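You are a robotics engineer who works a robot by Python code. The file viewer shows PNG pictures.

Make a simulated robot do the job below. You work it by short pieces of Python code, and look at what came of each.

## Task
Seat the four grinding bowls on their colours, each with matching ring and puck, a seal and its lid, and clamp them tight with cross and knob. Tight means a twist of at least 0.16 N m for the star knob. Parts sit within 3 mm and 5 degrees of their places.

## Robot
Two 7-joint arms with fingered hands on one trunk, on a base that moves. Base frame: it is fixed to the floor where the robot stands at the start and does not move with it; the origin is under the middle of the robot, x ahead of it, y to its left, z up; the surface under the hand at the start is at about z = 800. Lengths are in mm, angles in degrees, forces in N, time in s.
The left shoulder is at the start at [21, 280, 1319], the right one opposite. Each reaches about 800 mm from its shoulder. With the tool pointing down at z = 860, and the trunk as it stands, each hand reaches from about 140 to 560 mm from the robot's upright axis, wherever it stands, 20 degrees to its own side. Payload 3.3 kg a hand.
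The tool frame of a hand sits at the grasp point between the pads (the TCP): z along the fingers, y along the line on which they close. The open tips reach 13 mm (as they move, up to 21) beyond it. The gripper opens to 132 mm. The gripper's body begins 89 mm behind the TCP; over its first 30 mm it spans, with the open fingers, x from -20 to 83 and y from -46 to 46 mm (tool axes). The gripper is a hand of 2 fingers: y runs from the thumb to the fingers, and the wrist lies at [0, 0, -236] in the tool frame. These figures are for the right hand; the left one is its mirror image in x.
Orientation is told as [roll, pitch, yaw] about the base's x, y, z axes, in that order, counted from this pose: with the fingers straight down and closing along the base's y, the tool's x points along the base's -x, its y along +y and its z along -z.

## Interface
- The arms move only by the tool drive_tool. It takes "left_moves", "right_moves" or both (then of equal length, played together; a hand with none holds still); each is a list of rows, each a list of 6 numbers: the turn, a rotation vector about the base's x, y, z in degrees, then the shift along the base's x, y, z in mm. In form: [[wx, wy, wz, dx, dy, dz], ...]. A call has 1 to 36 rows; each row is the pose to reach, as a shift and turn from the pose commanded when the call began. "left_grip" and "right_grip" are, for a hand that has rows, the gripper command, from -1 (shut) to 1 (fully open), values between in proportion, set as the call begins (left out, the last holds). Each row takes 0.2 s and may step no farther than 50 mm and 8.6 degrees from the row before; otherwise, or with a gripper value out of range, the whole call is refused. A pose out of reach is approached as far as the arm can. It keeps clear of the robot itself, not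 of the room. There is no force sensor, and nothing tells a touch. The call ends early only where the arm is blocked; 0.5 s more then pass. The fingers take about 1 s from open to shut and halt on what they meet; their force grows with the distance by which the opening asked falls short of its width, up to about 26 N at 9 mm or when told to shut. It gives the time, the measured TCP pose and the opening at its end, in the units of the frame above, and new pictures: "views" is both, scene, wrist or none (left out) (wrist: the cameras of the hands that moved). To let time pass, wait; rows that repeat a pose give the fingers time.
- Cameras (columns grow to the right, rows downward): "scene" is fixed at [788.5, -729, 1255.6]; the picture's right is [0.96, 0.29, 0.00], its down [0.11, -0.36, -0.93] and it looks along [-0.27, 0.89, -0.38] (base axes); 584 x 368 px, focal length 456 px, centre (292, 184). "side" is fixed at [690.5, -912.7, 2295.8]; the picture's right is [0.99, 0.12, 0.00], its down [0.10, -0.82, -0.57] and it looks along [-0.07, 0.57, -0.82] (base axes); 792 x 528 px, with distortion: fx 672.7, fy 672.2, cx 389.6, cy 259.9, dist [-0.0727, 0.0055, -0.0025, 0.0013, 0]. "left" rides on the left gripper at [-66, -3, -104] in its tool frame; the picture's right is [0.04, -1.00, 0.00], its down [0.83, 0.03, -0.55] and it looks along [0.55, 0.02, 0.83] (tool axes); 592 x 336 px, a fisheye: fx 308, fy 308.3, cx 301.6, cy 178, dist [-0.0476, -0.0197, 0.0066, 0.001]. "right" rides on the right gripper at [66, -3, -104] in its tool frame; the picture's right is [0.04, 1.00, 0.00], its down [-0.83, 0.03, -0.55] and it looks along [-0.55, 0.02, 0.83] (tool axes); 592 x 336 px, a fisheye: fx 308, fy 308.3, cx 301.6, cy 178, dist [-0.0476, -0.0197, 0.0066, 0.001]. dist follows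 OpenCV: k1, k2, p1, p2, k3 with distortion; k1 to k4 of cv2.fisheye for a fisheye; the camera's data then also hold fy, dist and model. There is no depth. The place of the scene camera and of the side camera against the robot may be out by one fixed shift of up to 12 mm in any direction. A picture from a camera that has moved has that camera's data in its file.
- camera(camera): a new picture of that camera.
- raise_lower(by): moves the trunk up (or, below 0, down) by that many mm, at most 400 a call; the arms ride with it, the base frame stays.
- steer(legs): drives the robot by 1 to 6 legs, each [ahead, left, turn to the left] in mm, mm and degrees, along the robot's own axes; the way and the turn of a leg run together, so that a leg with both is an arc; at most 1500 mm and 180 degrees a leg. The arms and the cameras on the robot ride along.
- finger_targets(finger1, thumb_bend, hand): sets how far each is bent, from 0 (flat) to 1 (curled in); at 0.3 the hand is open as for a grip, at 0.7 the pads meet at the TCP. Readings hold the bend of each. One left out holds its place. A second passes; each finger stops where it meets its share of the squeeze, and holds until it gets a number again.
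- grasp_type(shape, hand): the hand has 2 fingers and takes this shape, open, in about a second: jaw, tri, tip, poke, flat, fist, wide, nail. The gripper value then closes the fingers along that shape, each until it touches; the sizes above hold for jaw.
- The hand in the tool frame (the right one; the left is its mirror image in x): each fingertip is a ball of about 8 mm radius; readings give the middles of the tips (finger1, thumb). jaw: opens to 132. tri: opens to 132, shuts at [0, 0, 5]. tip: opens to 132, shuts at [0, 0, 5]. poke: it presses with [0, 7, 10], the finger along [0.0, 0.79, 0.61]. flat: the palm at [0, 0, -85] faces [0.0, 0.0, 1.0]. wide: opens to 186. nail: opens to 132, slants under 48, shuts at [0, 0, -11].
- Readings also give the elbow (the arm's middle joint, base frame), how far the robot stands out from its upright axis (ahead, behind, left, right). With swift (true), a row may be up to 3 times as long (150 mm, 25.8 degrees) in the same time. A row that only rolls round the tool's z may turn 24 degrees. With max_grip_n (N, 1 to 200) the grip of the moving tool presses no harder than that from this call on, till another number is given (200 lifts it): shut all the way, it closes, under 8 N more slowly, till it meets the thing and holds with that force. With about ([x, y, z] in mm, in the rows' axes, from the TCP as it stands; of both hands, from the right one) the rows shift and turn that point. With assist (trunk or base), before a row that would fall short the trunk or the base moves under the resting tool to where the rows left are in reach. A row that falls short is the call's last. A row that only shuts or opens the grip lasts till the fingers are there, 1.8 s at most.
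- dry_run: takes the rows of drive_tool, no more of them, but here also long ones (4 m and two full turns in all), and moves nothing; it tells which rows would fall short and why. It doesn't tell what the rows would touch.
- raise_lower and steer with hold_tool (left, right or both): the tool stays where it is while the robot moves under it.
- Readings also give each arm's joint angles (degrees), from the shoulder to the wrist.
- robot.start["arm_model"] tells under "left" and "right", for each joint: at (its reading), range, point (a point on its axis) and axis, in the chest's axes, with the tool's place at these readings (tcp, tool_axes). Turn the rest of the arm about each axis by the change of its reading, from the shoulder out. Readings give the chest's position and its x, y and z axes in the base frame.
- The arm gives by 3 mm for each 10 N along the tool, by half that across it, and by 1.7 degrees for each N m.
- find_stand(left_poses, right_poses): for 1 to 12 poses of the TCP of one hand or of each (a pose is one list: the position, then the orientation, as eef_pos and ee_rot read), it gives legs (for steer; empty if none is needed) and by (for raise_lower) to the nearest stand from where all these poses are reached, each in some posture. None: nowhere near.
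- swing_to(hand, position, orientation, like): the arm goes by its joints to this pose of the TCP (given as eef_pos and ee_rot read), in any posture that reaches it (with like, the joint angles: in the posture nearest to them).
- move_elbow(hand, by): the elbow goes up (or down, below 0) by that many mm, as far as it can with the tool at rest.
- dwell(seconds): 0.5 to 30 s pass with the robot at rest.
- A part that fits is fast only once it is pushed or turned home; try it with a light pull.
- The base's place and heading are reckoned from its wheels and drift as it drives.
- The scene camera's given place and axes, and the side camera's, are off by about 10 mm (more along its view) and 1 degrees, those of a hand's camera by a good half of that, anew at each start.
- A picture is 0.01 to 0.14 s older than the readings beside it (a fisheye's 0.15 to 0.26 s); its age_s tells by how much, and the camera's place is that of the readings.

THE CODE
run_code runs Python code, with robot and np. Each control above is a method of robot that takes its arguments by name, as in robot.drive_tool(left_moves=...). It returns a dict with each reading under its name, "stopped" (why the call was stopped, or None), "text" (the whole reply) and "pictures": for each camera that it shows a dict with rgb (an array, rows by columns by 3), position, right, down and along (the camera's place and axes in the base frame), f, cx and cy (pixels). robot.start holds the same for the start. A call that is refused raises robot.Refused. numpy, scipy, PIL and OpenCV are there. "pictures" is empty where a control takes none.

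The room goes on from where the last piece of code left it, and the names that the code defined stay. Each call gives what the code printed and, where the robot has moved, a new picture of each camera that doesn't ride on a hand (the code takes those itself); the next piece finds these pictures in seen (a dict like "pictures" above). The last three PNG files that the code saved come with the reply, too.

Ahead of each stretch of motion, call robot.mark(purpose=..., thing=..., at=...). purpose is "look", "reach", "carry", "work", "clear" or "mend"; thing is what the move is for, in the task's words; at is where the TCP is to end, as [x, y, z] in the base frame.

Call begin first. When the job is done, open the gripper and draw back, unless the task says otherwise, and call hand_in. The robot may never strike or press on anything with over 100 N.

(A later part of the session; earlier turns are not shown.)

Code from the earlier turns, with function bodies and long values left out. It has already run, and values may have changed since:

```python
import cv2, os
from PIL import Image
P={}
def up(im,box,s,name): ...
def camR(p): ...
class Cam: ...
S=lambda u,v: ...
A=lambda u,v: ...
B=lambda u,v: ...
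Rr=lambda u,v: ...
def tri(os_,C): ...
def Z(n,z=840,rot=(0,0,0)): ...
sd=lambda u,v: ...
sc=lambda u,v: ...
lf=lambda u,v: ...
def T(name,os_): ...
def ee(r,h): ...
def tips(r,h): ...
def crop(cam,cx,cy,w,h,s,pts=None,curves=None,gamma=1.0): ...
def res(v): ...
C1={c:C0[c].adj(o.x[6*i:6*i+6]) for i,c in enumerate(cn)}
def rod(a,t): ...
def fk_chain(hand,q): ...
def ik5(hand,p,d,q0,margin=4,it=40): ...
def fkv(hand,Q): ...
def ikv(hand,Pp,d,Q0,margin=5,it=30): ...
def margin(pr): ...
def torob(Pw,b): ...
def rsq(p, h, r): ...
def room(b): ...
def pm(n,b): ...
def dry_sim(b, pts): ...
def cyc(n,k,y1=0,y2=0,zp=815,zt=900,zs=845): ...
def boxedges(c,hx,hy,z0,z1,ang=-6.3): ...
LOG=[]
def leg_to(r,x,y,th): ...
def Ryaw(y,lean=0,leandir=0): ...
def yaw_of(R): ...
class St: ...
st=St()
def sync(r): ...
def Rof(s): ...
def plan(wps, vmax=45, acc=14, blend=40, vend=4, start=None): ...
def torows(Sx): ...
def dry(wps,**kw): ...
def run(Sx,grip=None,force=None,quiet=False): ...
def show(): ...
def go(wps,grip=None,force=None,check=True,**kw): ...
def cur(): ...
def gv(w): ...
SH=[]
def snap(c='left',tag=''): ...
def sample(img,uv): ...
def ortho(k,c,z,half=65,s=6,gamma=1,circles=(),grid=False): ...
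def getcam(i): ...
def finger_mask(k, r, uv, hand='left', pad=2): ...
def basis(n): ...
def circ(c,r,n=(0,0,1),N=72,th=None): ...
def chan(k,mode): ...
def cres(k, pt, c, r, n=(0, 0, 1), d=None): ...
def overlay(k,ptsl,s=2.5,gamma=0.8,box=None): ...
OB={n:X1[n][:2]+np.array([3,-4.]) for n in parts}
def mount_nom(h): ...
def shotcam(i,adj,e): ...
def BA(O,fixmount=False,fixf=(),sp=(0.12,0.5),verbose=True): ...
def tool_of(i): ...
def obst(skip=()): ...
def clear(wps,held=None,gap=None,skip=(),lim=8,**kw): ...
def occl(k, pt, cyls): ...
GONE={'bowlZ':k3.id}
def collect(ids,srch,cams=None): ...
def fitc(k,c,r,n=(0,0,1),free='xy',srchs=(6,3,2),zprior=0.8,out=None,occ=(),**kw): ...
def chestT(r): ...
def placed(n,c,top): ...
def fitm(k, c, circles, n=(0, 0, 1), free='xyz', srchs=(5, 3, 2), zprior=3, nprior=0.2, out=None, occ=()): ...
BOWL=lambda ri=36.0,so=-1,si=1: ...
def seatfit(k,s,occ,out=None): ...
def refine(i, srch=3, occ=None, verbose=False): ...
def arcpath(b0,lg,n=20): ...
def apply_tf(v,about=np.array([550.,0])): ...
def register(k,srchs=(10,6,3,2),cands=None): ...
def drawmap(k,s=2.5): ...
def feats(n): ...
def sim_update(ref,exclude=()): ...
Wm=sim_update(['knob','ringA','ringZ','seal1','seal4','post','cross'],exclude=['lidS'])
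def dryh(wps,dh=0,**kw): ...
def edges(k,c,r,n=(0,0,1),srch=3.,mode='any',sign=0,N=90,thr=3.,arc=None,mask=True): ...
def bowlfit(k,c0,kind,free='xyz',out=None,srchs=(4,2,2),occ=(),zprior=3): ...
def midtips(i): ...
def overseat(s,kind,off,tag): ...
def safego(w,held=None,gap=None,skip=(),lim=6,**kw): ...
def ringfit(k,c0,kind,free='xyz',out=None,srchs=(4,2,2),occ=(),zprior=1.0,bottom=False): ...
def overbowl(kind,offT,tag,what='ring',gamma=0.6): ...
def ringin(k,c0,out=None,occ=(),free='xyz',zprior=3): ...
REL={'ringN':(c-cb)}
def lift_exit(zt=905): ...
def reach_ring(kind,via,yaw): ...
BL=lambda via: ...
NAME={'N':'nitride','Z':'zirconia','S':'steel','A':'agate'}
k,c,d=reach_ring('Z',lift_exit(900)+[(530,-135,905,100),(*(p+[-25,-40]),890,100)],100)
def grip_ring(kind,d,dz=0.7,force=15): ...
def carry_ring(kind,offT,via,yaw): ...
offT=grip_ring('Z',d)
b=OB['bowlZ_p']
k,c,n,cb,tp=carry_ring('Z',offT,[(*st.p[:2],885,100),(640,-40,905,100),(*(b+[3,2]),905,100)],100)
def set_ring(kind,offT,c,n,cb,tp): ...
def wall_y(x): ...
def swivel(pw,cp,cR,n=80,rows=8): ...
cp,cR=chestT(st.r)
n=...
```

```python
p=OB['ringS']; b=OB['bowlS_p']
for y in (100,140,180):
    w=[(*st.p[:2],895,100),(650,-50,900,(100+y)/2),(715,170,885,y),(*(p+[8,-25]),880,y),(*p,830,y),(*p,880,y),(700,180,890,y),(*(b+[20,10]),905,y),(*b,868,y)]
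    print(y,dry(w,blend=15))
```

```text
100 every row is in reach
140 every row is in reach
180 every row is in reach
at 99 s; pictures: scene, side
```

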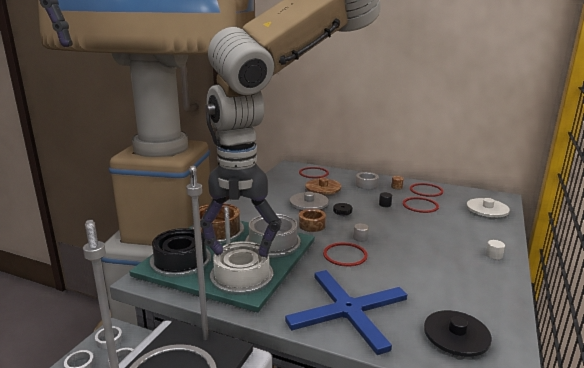

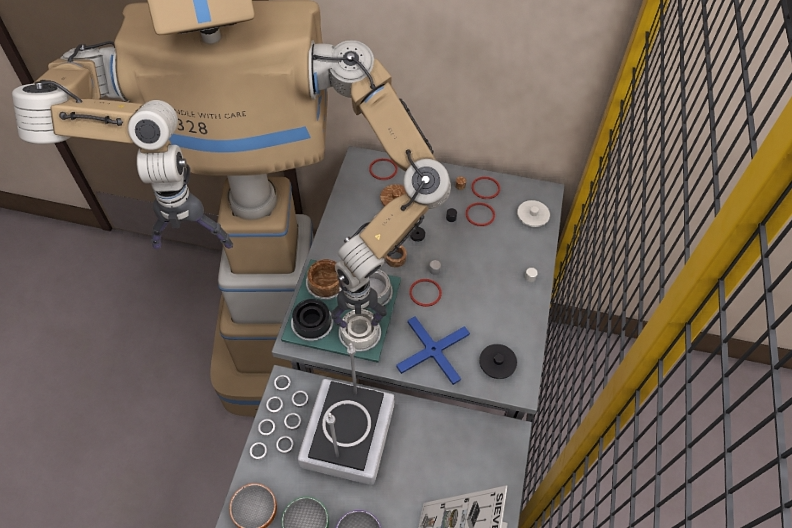

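```python
k,c,d=reach_ring('S',lift_exit(895)+[(650,-50,900,110),(715,170,888,122),(*(p+[6,-25]),882,130)],130)
print(st.r['stands out'])
```

```text
t 103.4 pos [676.1, 372.4, 851.4] err [ 0.2 -0.4 -0.6] rot [0.1, 0.0, 130.1] gap 68.2 tips [[-0.5, 42.9, 5.1], [0.0, -42.7, 4.0]] q [-11, 78, -124, 101, 48, -20, 23] elb [755, 246, 1292] chest [203.1, 172.9, 1370.0]
ring [673.87 377.7  828.24] 0.4 d [ -0.29   4.49 -23.08]
[383.0, 304.0, 626.0, 330.0]
at 103 s; pictures: scene, side, a.png
```

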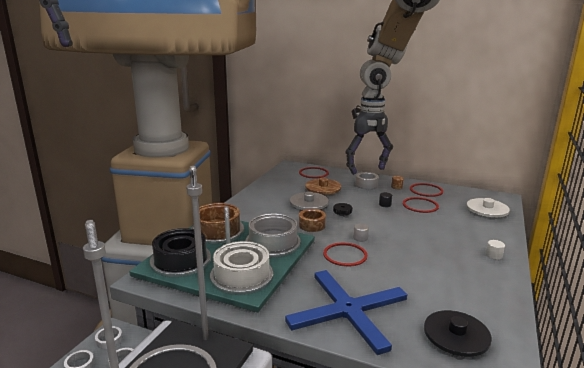

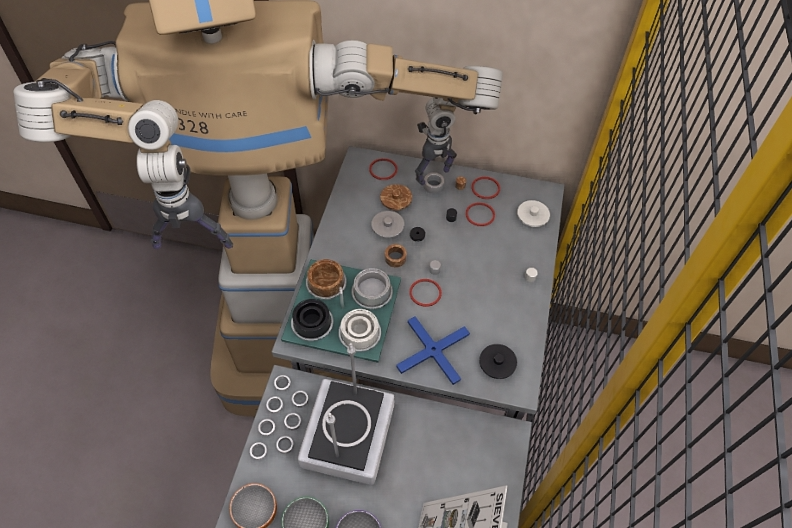

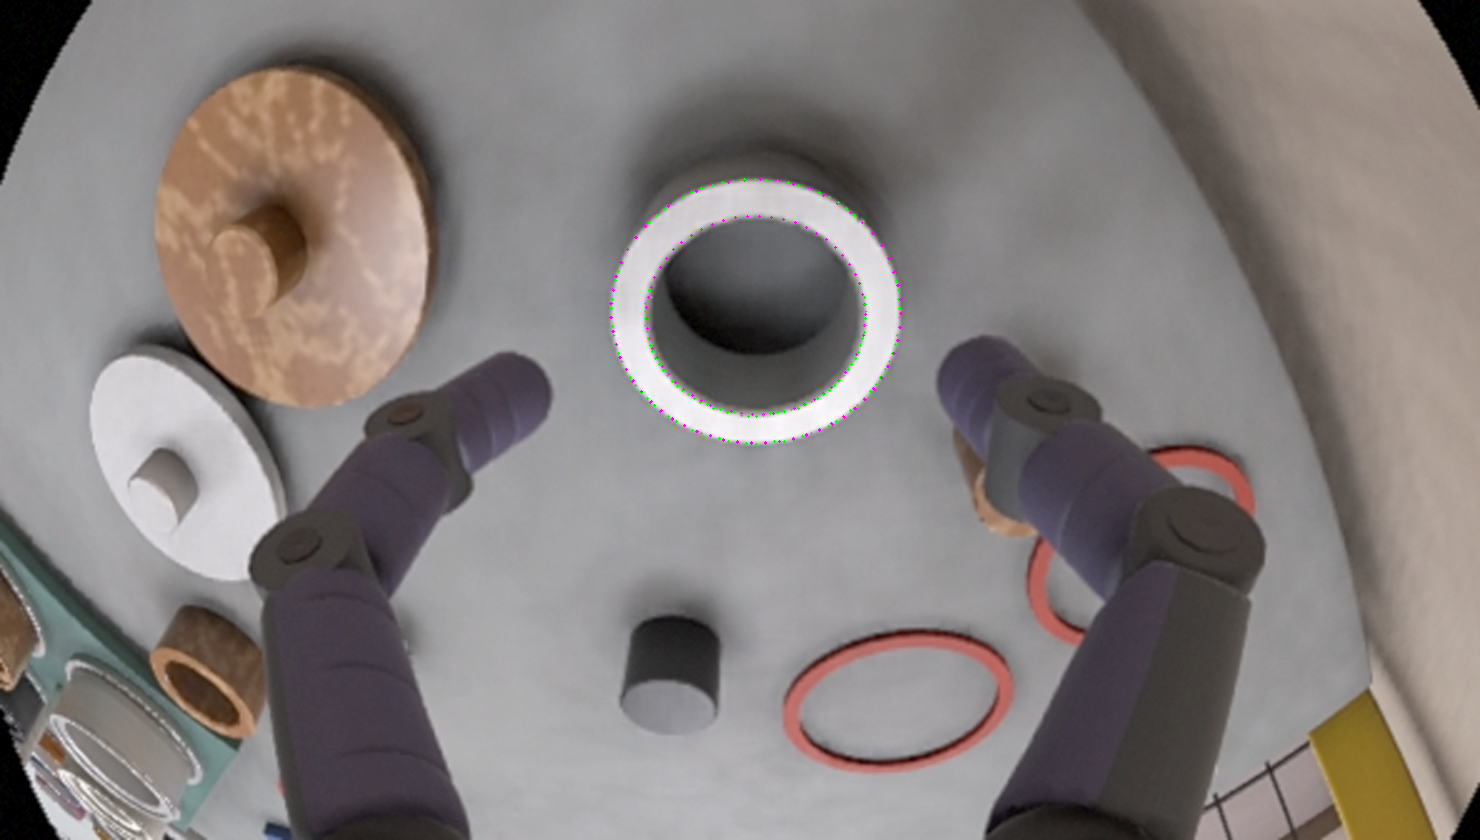

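```python
offT=grip_ring('S',d,dz=0.3,force=18)
b=OB['bowlS_p']
k,c,n,cb,tp=carry_ring('S',offT,[(*st.p[:2],878,130),(700,190,890,118),(*(b+[12,8]),905,100)],100)
```

```text
t 104.7 pos [675.1, 377.1, 826.8] err [-0.6 -0.2 -2.4] rot [0.0, 0.0, 130.1] gap 68.2 tips [[-0.5, 42.9, 5.1], [0.0, -42.7, 4.0]] q [-12, 74, -123, 95, 46, -20, 26] elb [749, 251, 1272] chest [203.0, 172.8, 1370.0]
t 106.0 pos [675.1, 377.3, 826.6] err [-0.6 -0.  -2.6] rot [0.0, -0.1, 130.1] gap 50.7 tips [[0.1, 33.9, 5.0], [0.0, -32.3, 3.8]] q [-12, 74, -123, 95, 46, -20, 26] elb [750, 250, 1268] chest [203.1, 172.8, 1370.0]
offT [-2.56  0.04 -7.23] 0.85
t 110.0 pos [539.9, -20.0, 879.0] err [-0.2 -1.1  0. ] rot [0.2, -0.2, 100.0] gap 0.0 tips [[0.1, 4.4, 4.8], [-0.2, -6.9, 4.4]] q [48, 54, -85, 116, -72, -35, 59] elb [712, 67, 1242] chest [203.6, 170.4, 1371.4]
tp [539.2 -19.3 878.5] ring [538.43 -16.84 885.22] [0.    0.007 1.   ] 0.9 bowl [537.33 -15.4  856.61] 0.45 delta [ -1.1    1.54 -14.61] offT [-2.56  0.34 -6.74]
at 110 s; pictures: scene, side, a.png
```

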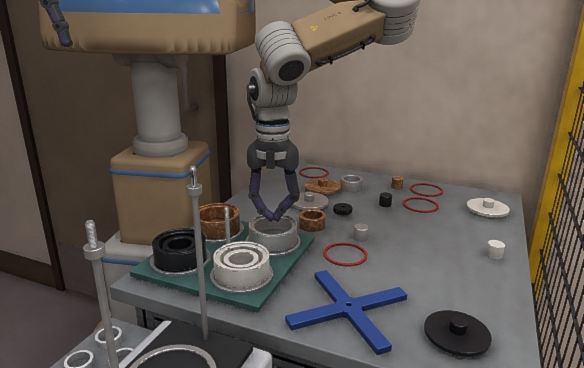

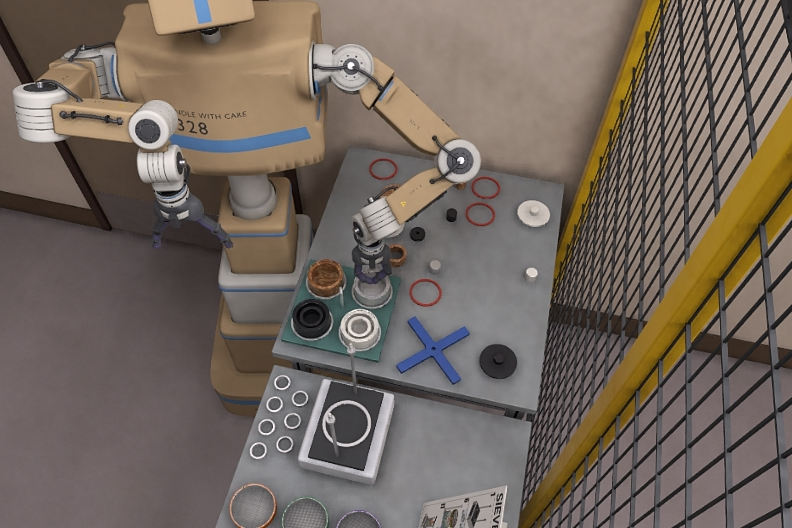

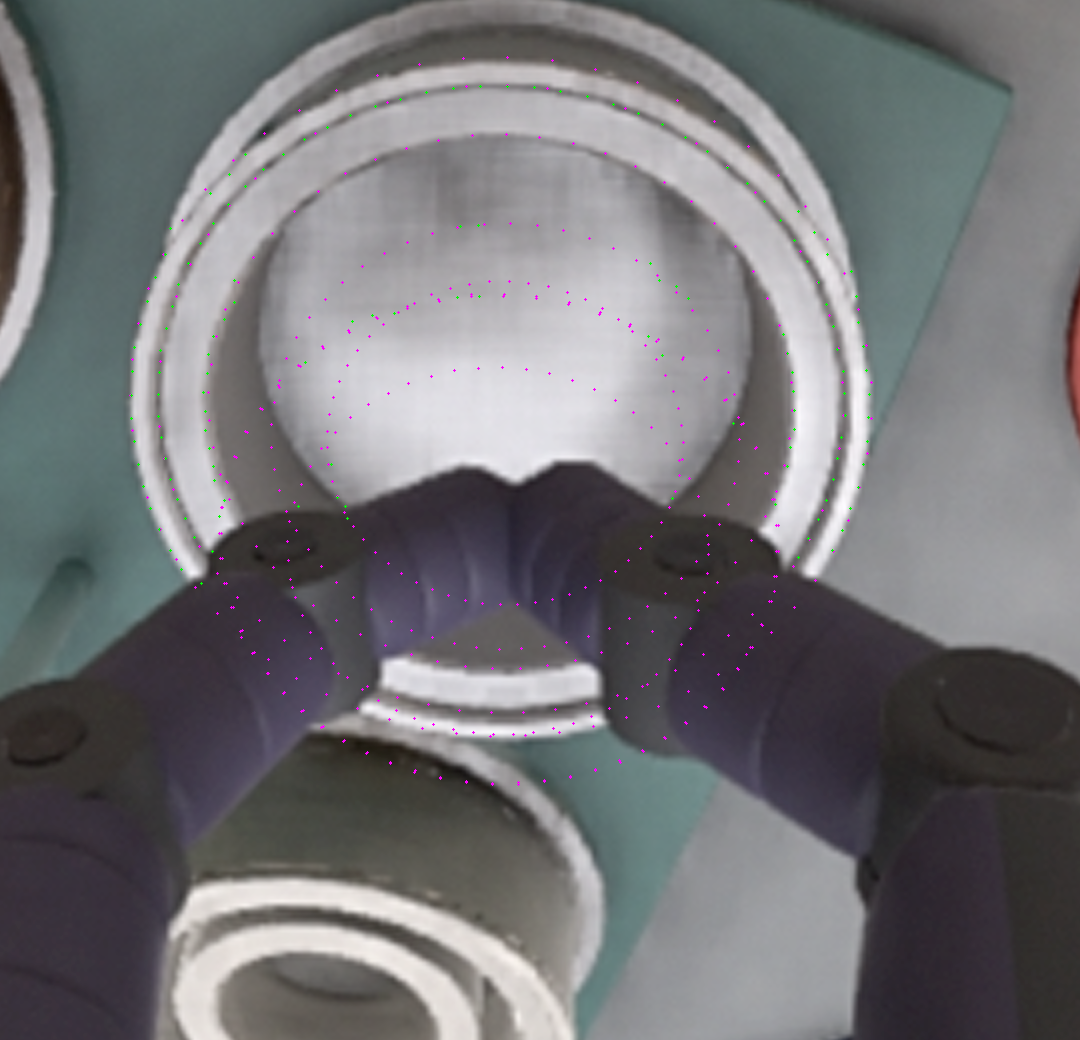

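```python
ig=[i for i,s in enumerate(SH) if s['tag']=='gripRS'][0]
up(SH[ig]['p']['rgb'],(100,30,500,300),3.5,'a.png')
ks=snap('scene'); kd=snap('side')
im=np.hstack([cv2.resize(x[160:220,290:420],None,fx=6,fy=6,interpolation=cv2.INTER_CUBIC) for x in (P['scene']['rgb'],ks.rgb)]); Image.fromarray(im).save('b.png')
im=np.hstack([cv2.resize(x[150:260,360:510],None,fx=5,fy=5,interpolation=cv2.INTER_CUBIC) for x in (P['side']['rgb'],kd.rgb)]); Image.fromarray(im).save('c.png')
print(LOG[-1]['text'])
```

```text
time: 110.0
left_eef_pos: [539.9, -20.0, 879.0]
left_ee_rot: [0.2, -0.2, 100.0]
left_finger_gap: 0.0
left_shape: jaw
left_bend: [0.72, 0.71]
left_fingertips: [[0.1, 4.4, 4.8], [-0.2, -6.9, 4.4]]
left_joint angles: [47.6, 54.2, -85.3, 116.5, -71.5, -34.7, 59.1]
left_elbow: [711.6, 66.9, 1241.8]
right_eef_pos: [193.4, -170.7, 1195.4]
right_ee_rot: [-0.1, 0.1, -83.8]
right_finger_gap: 132.0
right_shape: jaw
right_bend: [0.3, 0.3]
right_fingertips: [[-0.4, 74.6, 5.7], [0.6, -74.1, 4.5]]
right_joint angles: [117.8, -1.3, -95.4, 90.7, -83.5, 27.5, 92.3]
right_elbow: [-16.6, -127.8, 1504.0]
left joints allow a turn about the tool's z of: [230.0, -110.0]
trunk travel left (down, up): [-653.0, 108.0]
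robot x, y, heading: [200.5, 174.0, -83.9]
stands out: [383.0, 304.0, 565.0, 331.0]
chest position: [203.6, 170.4, 1371.4]
chest axes: [[0.1075, -0.9942, -0.0051], [0.9942, 0.1075, -0.0016], [0.0022, -0.0049, 1.0]]
at 110 s; pictures: a.png, b.png, c.png
```

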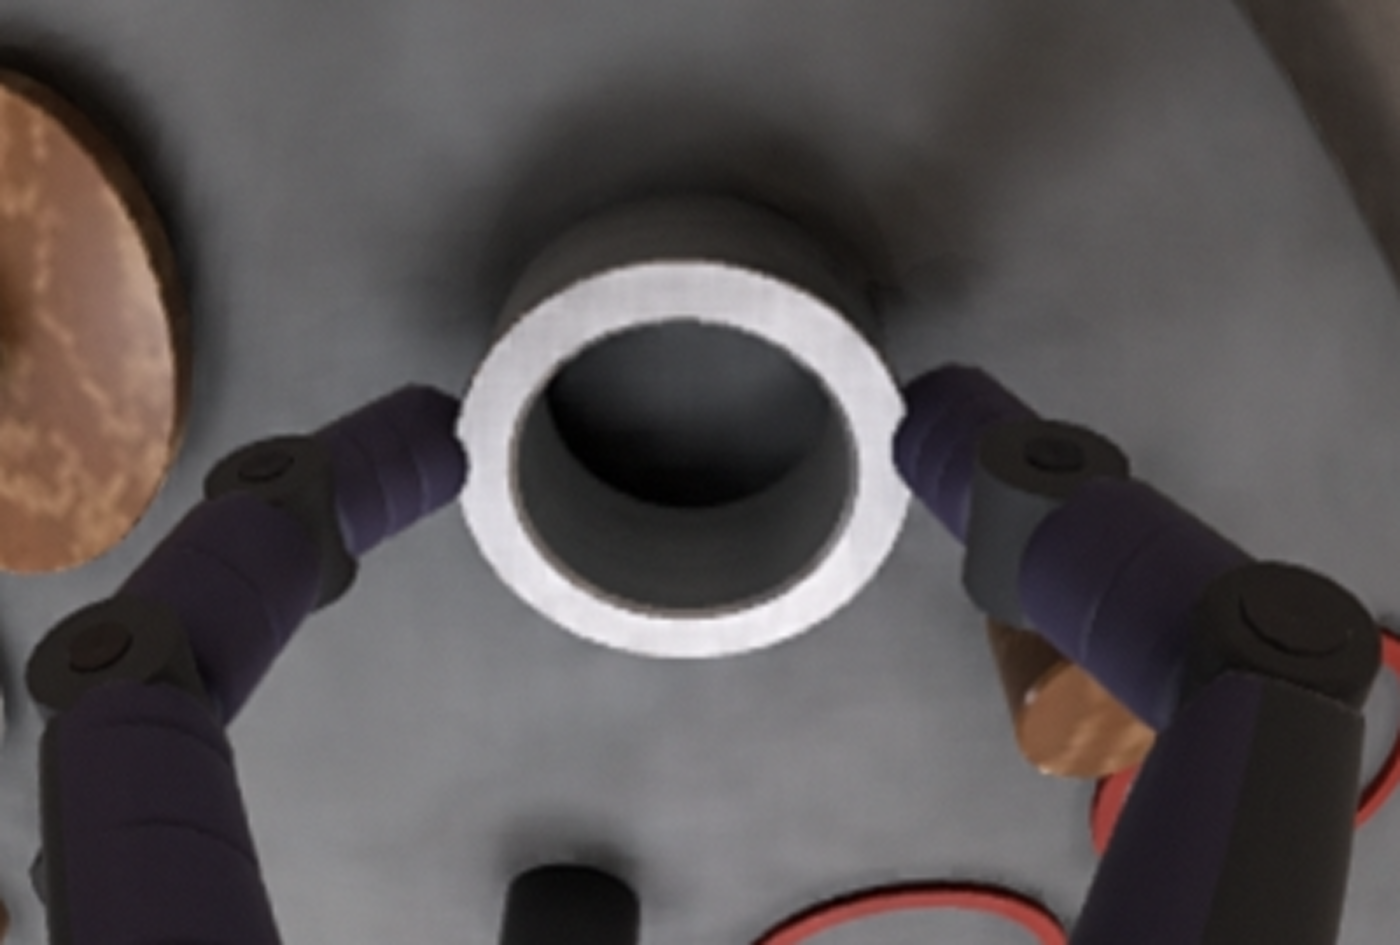

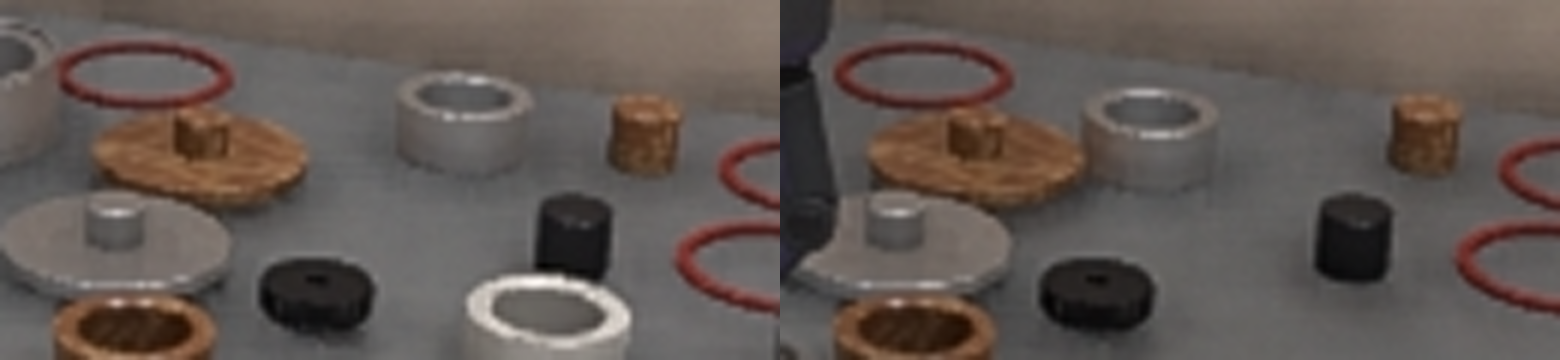

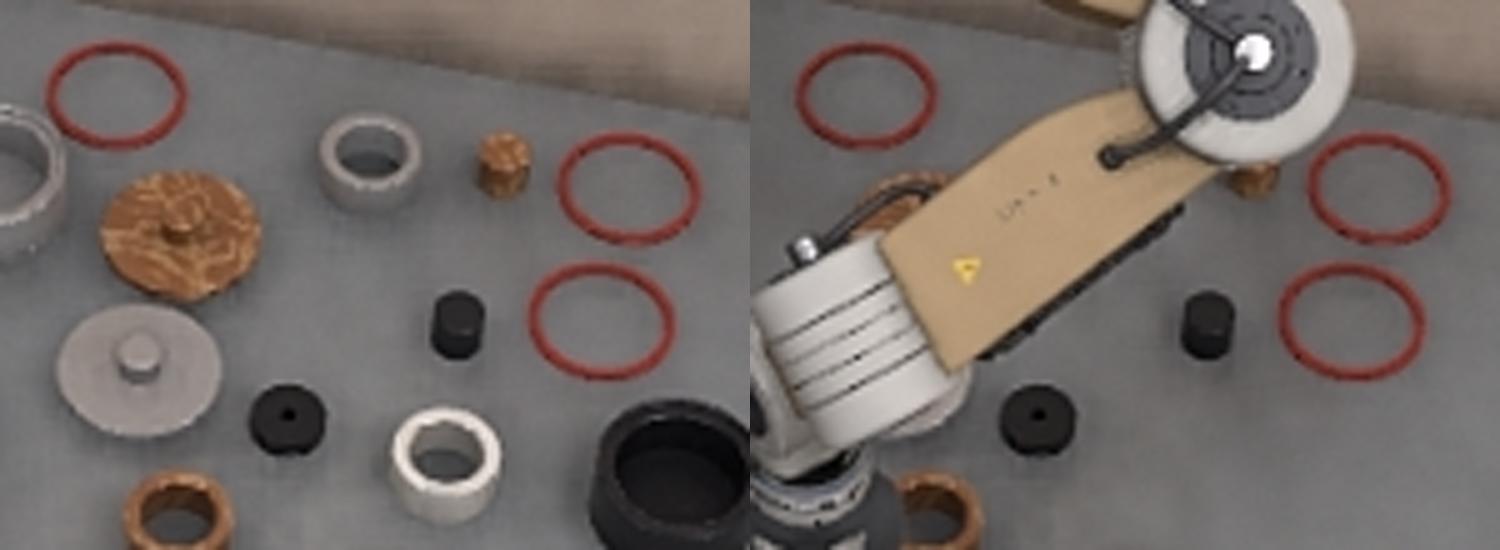

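```python
def w2o(p): z=Wm[0]*(p[0]+1j*p[1])+Wm[1]; return np.array([z.real,z.imag])
a=w2o(C1['scene'].onz([(367,175.8)],830)[0]); b_=w2o(C1['scene'].onz([(352,178.8)],830)[0]); print(a,b_)
OB['ringS']=np.array([674.5,377.5])+b_-a; GONE.pop('ringS'); p=OB['ringS']; print(p,np.linalg.norm(p-OB['lidA']),np.degrees(np.arctan2(*(OB['lidA']-p)[::-1])))
robot.mark(purpose='mend',thing='steel ring',at=[*p,828])
w=lift_exit(897)+[(700,170,890,140),(*(p+[12,-20]),882,172),(*p,855,175)]
safego(w,gap=69,grip=gv(69),skip=['bowlS_p'],blend=[20,70,25],vmax=40)
k=snap(tag='hoverRS2'); tp,tR=tool_of(k.id); out=[]
c,nn,e=ringfit(k,[*p,828.3],'S',out=out,srchs=(9,5,3,2)); d=c-tp; print('ring',c.round(2),e,'d',d.round(2))
Image.fromarray(overlay(k,out,s=2.5,gamma=0.8)).save('a.png')
```

```text
[675.19894529 371.52686587] [640.64151324 339.25428272]
[639.94256795 345.22741685] 74.19483724851561 -157.5964119753056
t 113.4 pos [638.6, 345.9, 854.3] err [-1.3  0.7 -0.7] rot [0.1, -0.3, 175.0] gap 68.9 tips [[0.7, 42.4, 6.4], [-0.1, -42.9, 4.9]] q [-6, 78, -125, 111, 47, -27, 62] elb [758, 240, 1287] chest [203.6, 173.9, 1371.1]
ring [636.69 346.04 827.08] 0.34 d [ -1.87   0.38 -28.29]
at 113 s; pictures: scene, side, a.png
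```

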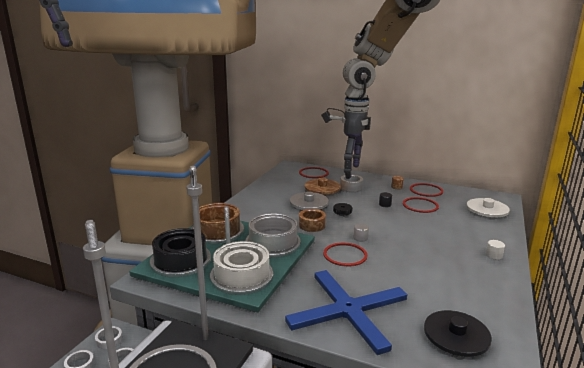

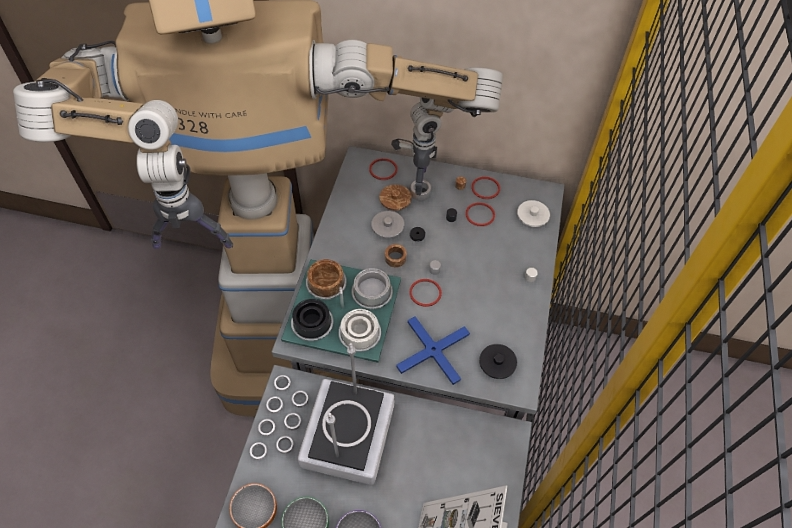

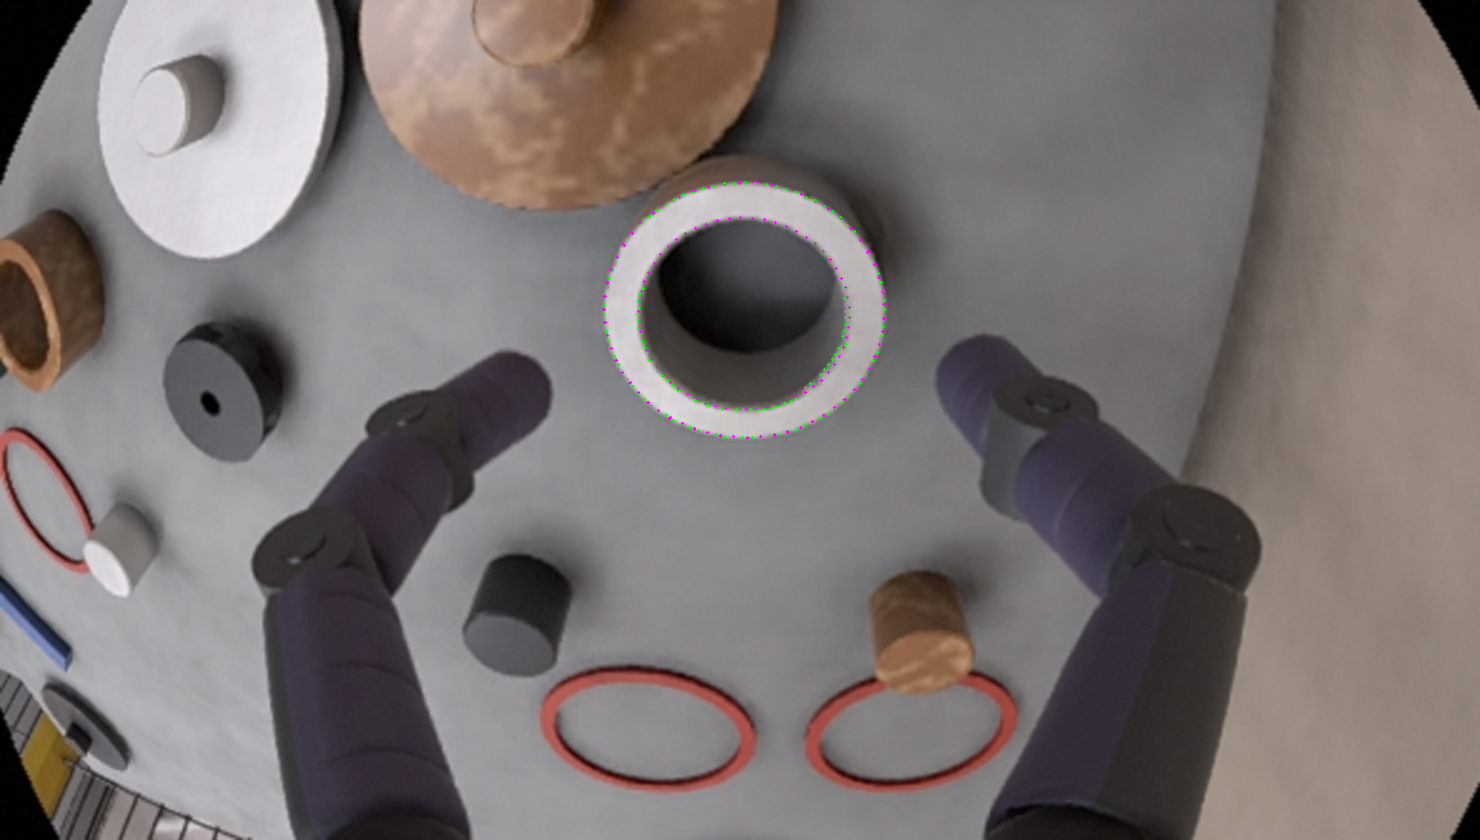

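```python
t=st.p[:2]+d[:2]; z=st.p[2]+d[2]+0.5; y=st.yaw; del OB['ringS']
go([(*t,z+12,y),(*t,z,y)],vmax=10,acc=6,vend=3)
run([cur()],grip=-1,force=14)
def inhand(kind,tag,z0=-2):
    k=snap(tag=tag); tp,tR=tool_of(k.id); out=[]
    c,nn,e=fitm(k,tp-[0,0,z0],[(28.4,0,dict(sign=-1,thr=2)),(21.4,0,dict(sign=1,thr=2))],free='xyzn',srchs=(6,3,2),out=out); o_=tR.T@(c-tp); print('  in hand',o_.round(2),nn.round(3),e,'z',c[2].round(1))
    return k,o_,out
k1_,o1,out1=inhand('S','gripRS2'); GONE['ringS']=k1_.id
run([cur()+[0,0,3,0,0,0],cur()+[0,0,7,0,0,0]])
k2_,o2,out2=inhand('S','liftRS2')
Image.fromarray(np.hstack([overlay(k1_,out1,s=3.5,gamma=0.8,box=(190,50,410,240)),overlay(k2_,out2,s=3.5,gamma=0.8,box=(190,50,410,240))])).save('a.png')
```

```text
t 114.6 pos [635.9, 345.3, 827.2] err [-2.2 -0.3 -0. ] rot [0.0, -0.3, 174.9] gap 68.9 tips [[0.7, 42.4, 6.4], [-0.1, -42.9, 4.9]] q [-6, 74, -123, 105, 43, -27, 66] elb [748, 240, 1265] chest [203.6, 173.7, 1371.1]
t 115.9 pos [635.6, 345.5, 827.2] err [-2.5 -0.1 -0. ] rot [0.0, -0.3, 174.9] gap 51.0 tips [[0.3, 33.8, 4.8], [0.5, -32.9, 5.0]] q [-6, 74, -123, 105, 44, -27, 66] elb [748, 240, 1265] chest [203.6, 173.7, 1371.1]
  in hand [ 3.33  1.73 -1.85] [-0.028 -0.009  1.   ] 0.44 z 828.9
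t 116.8 pos [636.5, 344.9, 832.3] err [-1.6 -0.7 -1.9] rot [0.0, -0.3, 174.9] gap 51.1 tips [[0.3, 33.8, 4.8], [0.5, -32.9, 5.0]] q [-6, 74, -123, 106, 44, -27, 65] elb [750, 242, 1274] chest [203.8, 173.8, 1371.0]
  in hand [ 3.54  1.54 -1.7 ] [-0.01  -0.014  1.   ] 0.42 z 834.6
at 117 s; pictures: scene, side, a.png
```

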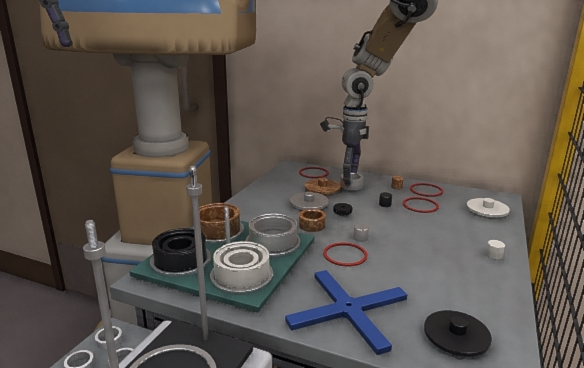

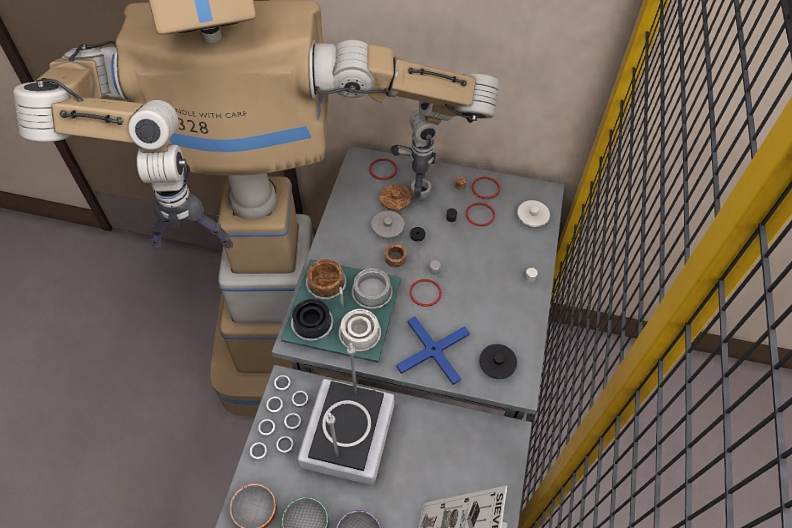

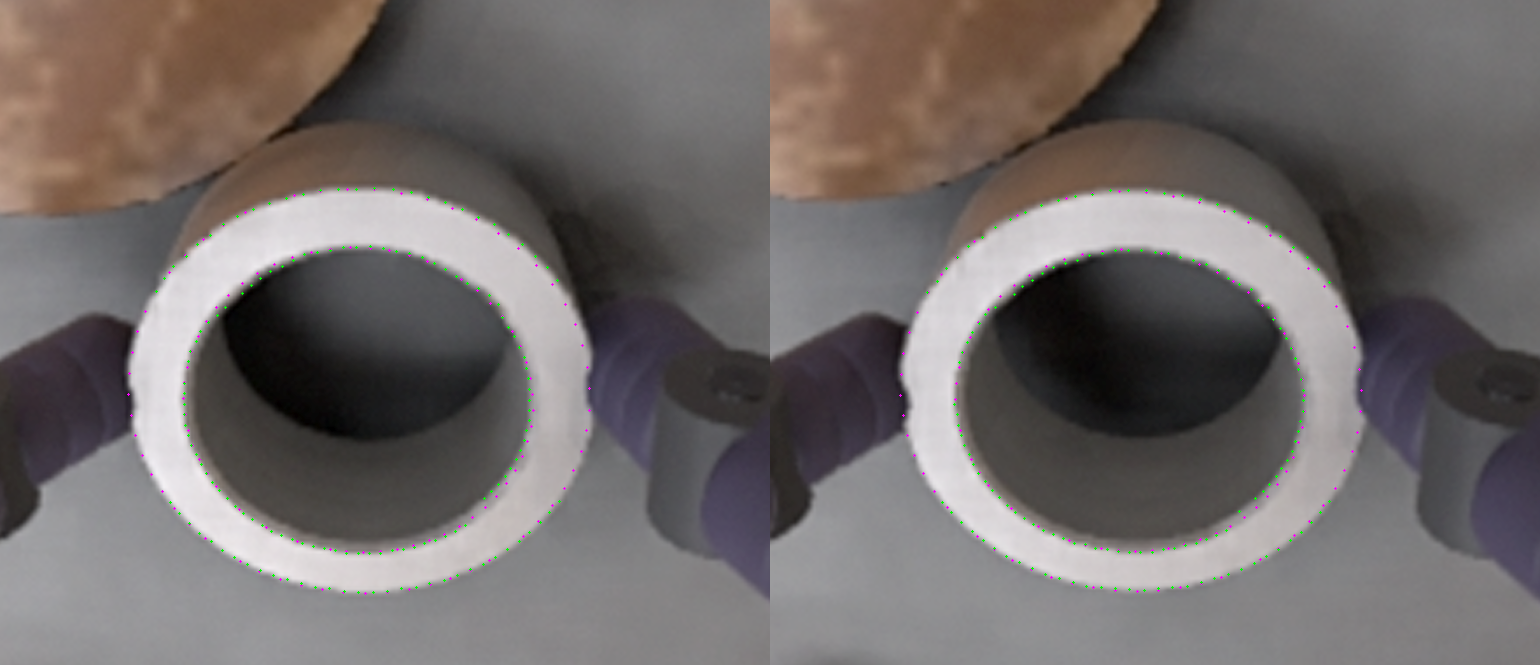

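```python
go([(*(st.p[:2]+[6,0]),870,st.yaw)],vmax=8,acc=4)
k2_,o2,out2=inhand('S','liftRS3')
Image.fromarray(overlay(k2_,out2,s=2.5,gamma=0.8)).save('a.png')
```

```text
t 118.4 pos [642.8, 345.7, 869.1] err [-1.3  0.1 -0.9] rot [0.0, -0.3, 174.9] gap 51.1 tips [[0.3, 33.8, 4.8], [0.5, -32.9, 5.0]] q [-8, 81, -124, 113, 47, -26, 60] elb [759, 242, 1304] chest [203.9, 173.8, 1371.1]
  in hand [ 2.6   1.03 -3.37] [ 0.018 -0.004  1.   ] 0.34 z 873.4
at 118 s; pictures: scene, side, a.png
```

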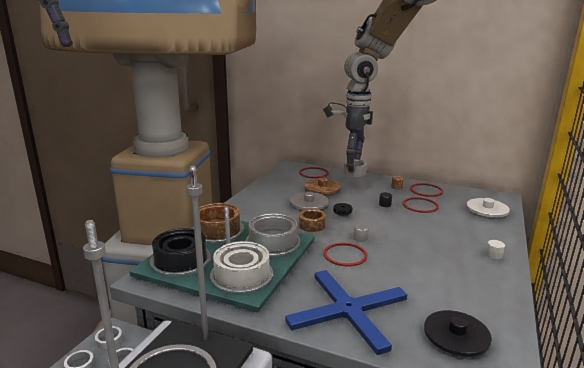

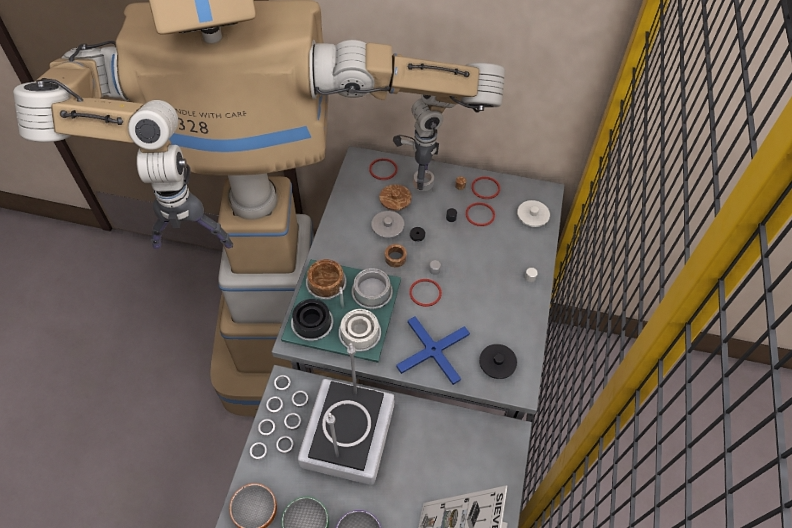

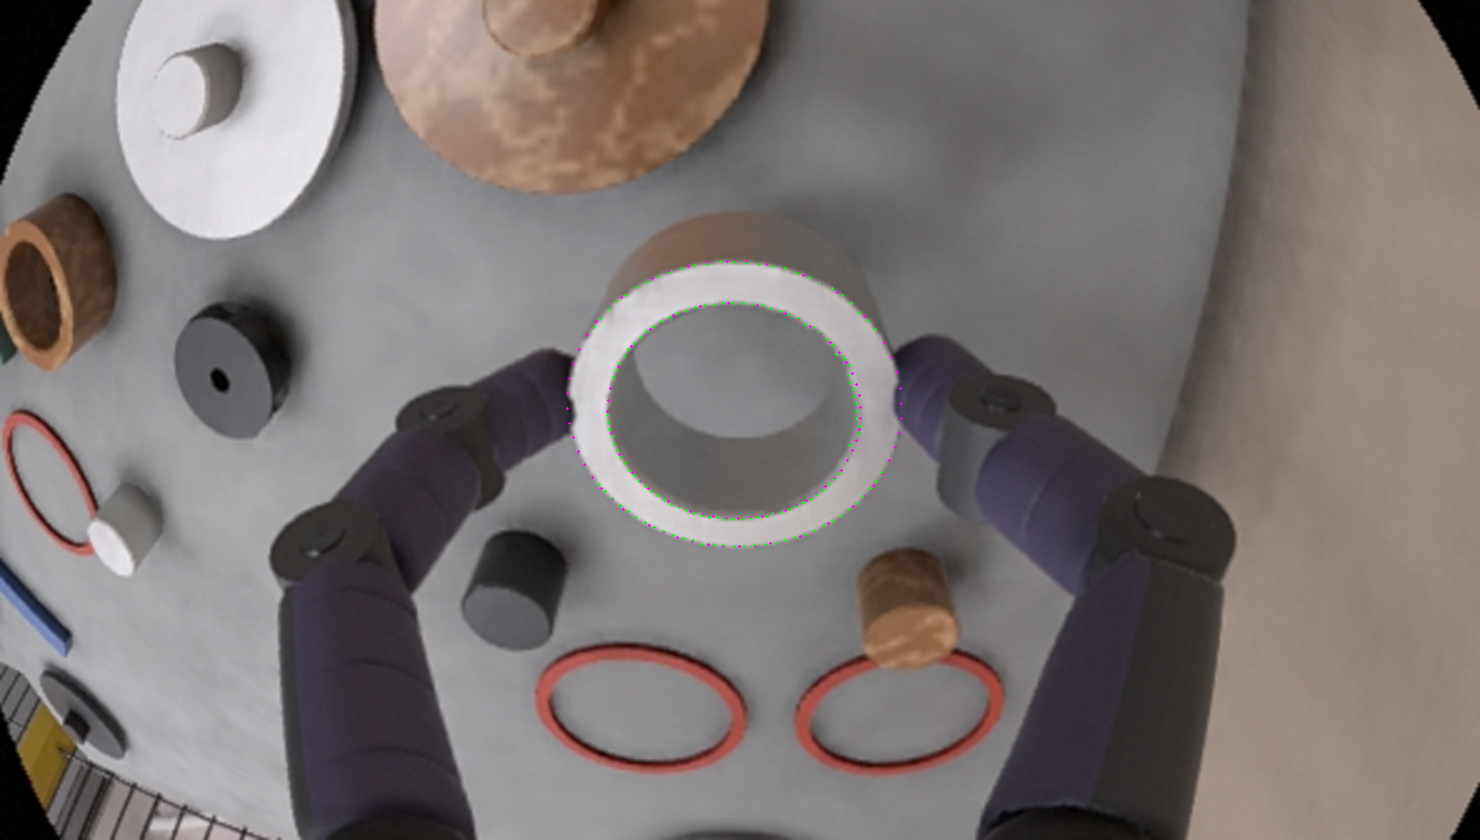

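```python
offT=np.array([3.0,1.3,-2.4])
def carry_ring(kind,offT,via,yaw,vmax=32,acc=8,blend=None):
    b=OB['bowl'+kind+'_p']; t=b-(Ryaw(yaw)@offT)[:2]
    robot.mark(purpose='carry',thing=NAME[kind]+' ring',at=[*t,868])
    safego(via+[(*t,878,yaw)],held=(29,28),skip=['bowl'+kind+'_p'],vmax=vmax,acc=acc,blend=blend or [30]+[50]*(len(via)-2)+[20])
    assert st.r['left_finger_gap']>45,'lost'
    return overbowl(kind,offT,'ringOver'+kind,gamma=0.8)
b=OB['bowlS_p']
k,c,n,cb,tp=carry_ring('S',offT,[(690,200,882,145),(620,50,903,115),(*(b+[5,5]),903,100)],100,vmax=28,acc=7,blend=[70,50,20])
```

```text
t 122.9 pos [539.6, -12.0, 877.3] err [-0.8  1.2 -0.7] rot [0.3, -0.3, 100.2] gap 50.4 tips [[0.3, 33.8, 4.8], [0.5, -32.9, 5.0]] q [48, 55, -87, 118, -70, -35, 60] elb [717, 71, 1241] chest [203.3, 171.1, 1369.6]
tp [541.  -11.8 878.2] ring [541.09 -15.5  880.49] [ 0.018 -0.038  0.999] 0.4 bowl [538.5  -15.21 859.81] 0.31 delta [-2.34 -0.24 -6.69] offT [ 3.64  0.53 -2.3 ]
at 123 s; pictures: scene, side, a.png
```

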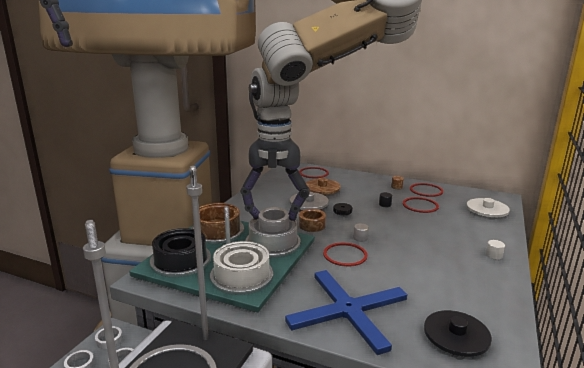

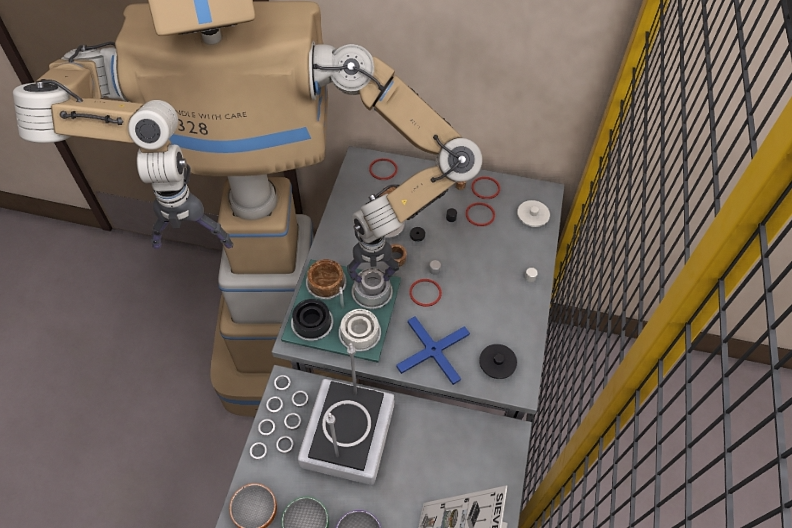

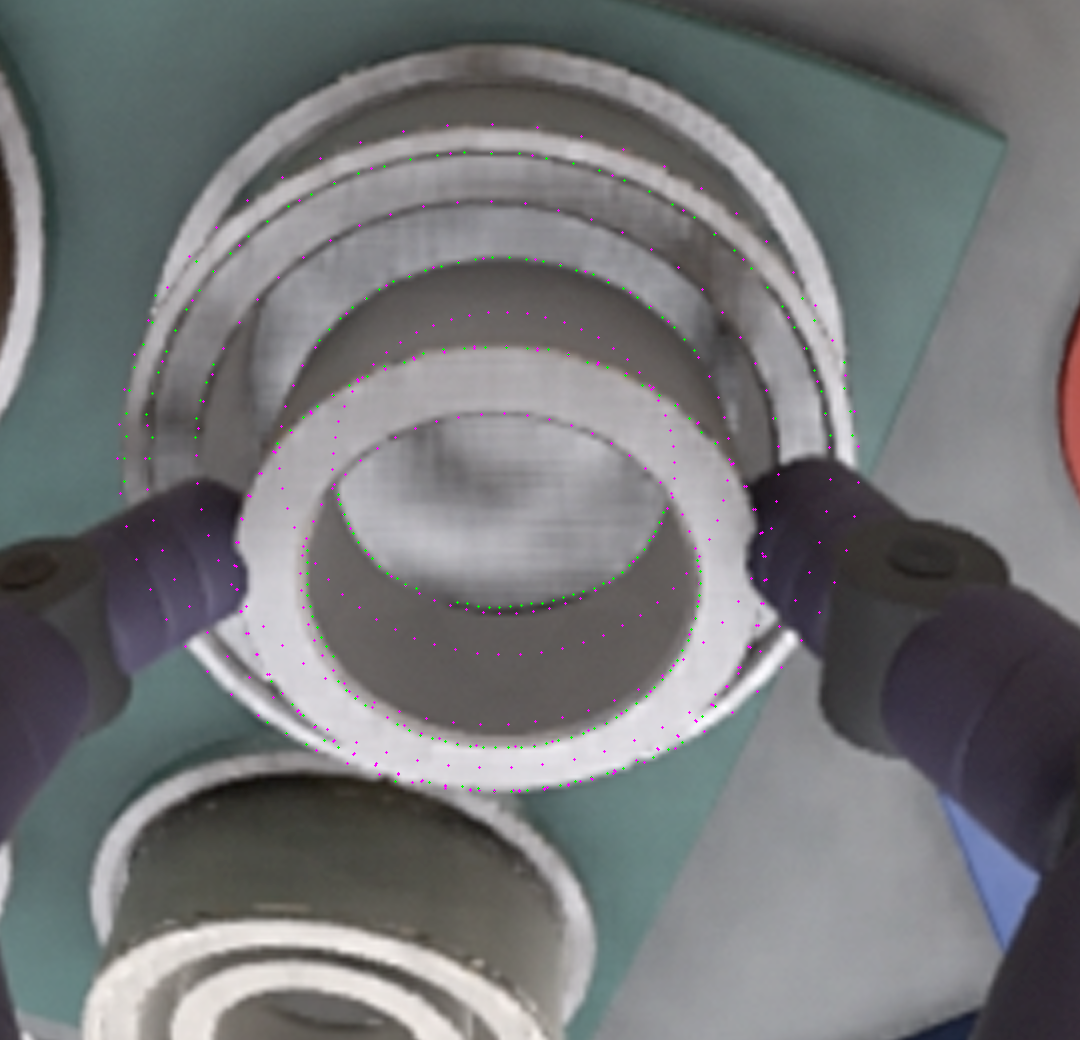

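```python
def set_ring(kind,offT,c,n,cb,tp,gain=0.65):
    t=st.p[:2]+gain*(cb-(c-14*n))[:2]; z=st.p[2]+cb[2]+10-tp[2]; y=st.yaw
    go([(*t,z+5,y),(*t,z,y)],vmax=6,acc=4,vend=2)
    k,c,n,cb,tp=overbowl(kind,offT,'ringIn'+kind,gamma=0.8)
    dl=(cb-(c-14*n))[:2]; dz=min(0,cb[2]+10.5-tp[2]); print(dl,dz)
    if np.linalg.norm(dl)>3 or dz<-4: raise RuntimeError('check')
    if np.linalg.norm(dl)>1.1 or dz<-1.5: run([cur()+[*(0.6*dl),dz,0,0,0]])
    robot.mark(purpose='clear',thing=NAME[kind]+' ring',at=[*st.p[:2],900])
    run([cur()],grip=gv(60))
    k=snap(tag='ringRel'+kind); out=[]
    cb,_,eb=bowlfit(k,cb,kind,out=out,zprior=1.5)
    c,n,e=ringin(k,cb-[0,0,4],out=out); print('ring in bowl',(c-cb).round(2),e,eb); REL['ring'+kind]=c-cb
    Image.fromarray(overlay(k,out,s=4,gamma=0.8,box=(170,20,440,280))).save('b.png')
set_ring('S',offT,c,n,cb,tp)
```

```text
t 123.5 pos [538.8, -13.4, 869.6] err [-0.1 -0.1 -0. ] rot [0.2, -0.2, 100.2] gap 50.4 tips [[0.3, 33.8, 4.8], [0.5, -32.9, 5.0]] q [47, 54, -87, 116, -69, -36, 58] elb [714, 68, 1239] chest [203.3, 171.0, 1369.6]
tp [538.8 -13.7 869.9] ring [538.9  -17.41 872.21] [ 0.016 -0.036  0.999] 0.32 bowl [538.44 -15.41 856.81] 0.38 delta [-0.23  1.5  -1.41] offT [ 3.65  0.61 -2.36]
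[-0.23286297  1.50083961] -2.5514584871906436
t 124.0 pos [539.2, -12.4, 869.4] err [0.5 0.  2.3] rot [0.2, -0.1, 100.2] gap 50.6 tips [[0.3, 33.8, 4.8], [-0.1, -33.0, 4.8]] q [47, 54, -88, 116, -68, -36, 58] elb [714, 67, 1239] chest [203.2, 171.1, 1369.7]
t 125.3 pos [539.0, -12.7, 869.2] err [ 0.3 -0.3  2.1] rot [0.2, -0.1, 100.2] gap 57.0 tips [[0.0, 36.1, 4.3], [0.0, -37.0, 4.0]] q [47, 54, -87, 116, -68, -36, 58] elb [714, 67, 1239] chest [203.1, 171.1, 1369.6]
ring in bowl [-0.43 -2.69 -3.58] 0.16 0.77
at 125 s; pictures: scene, side, a.png, b.png
```

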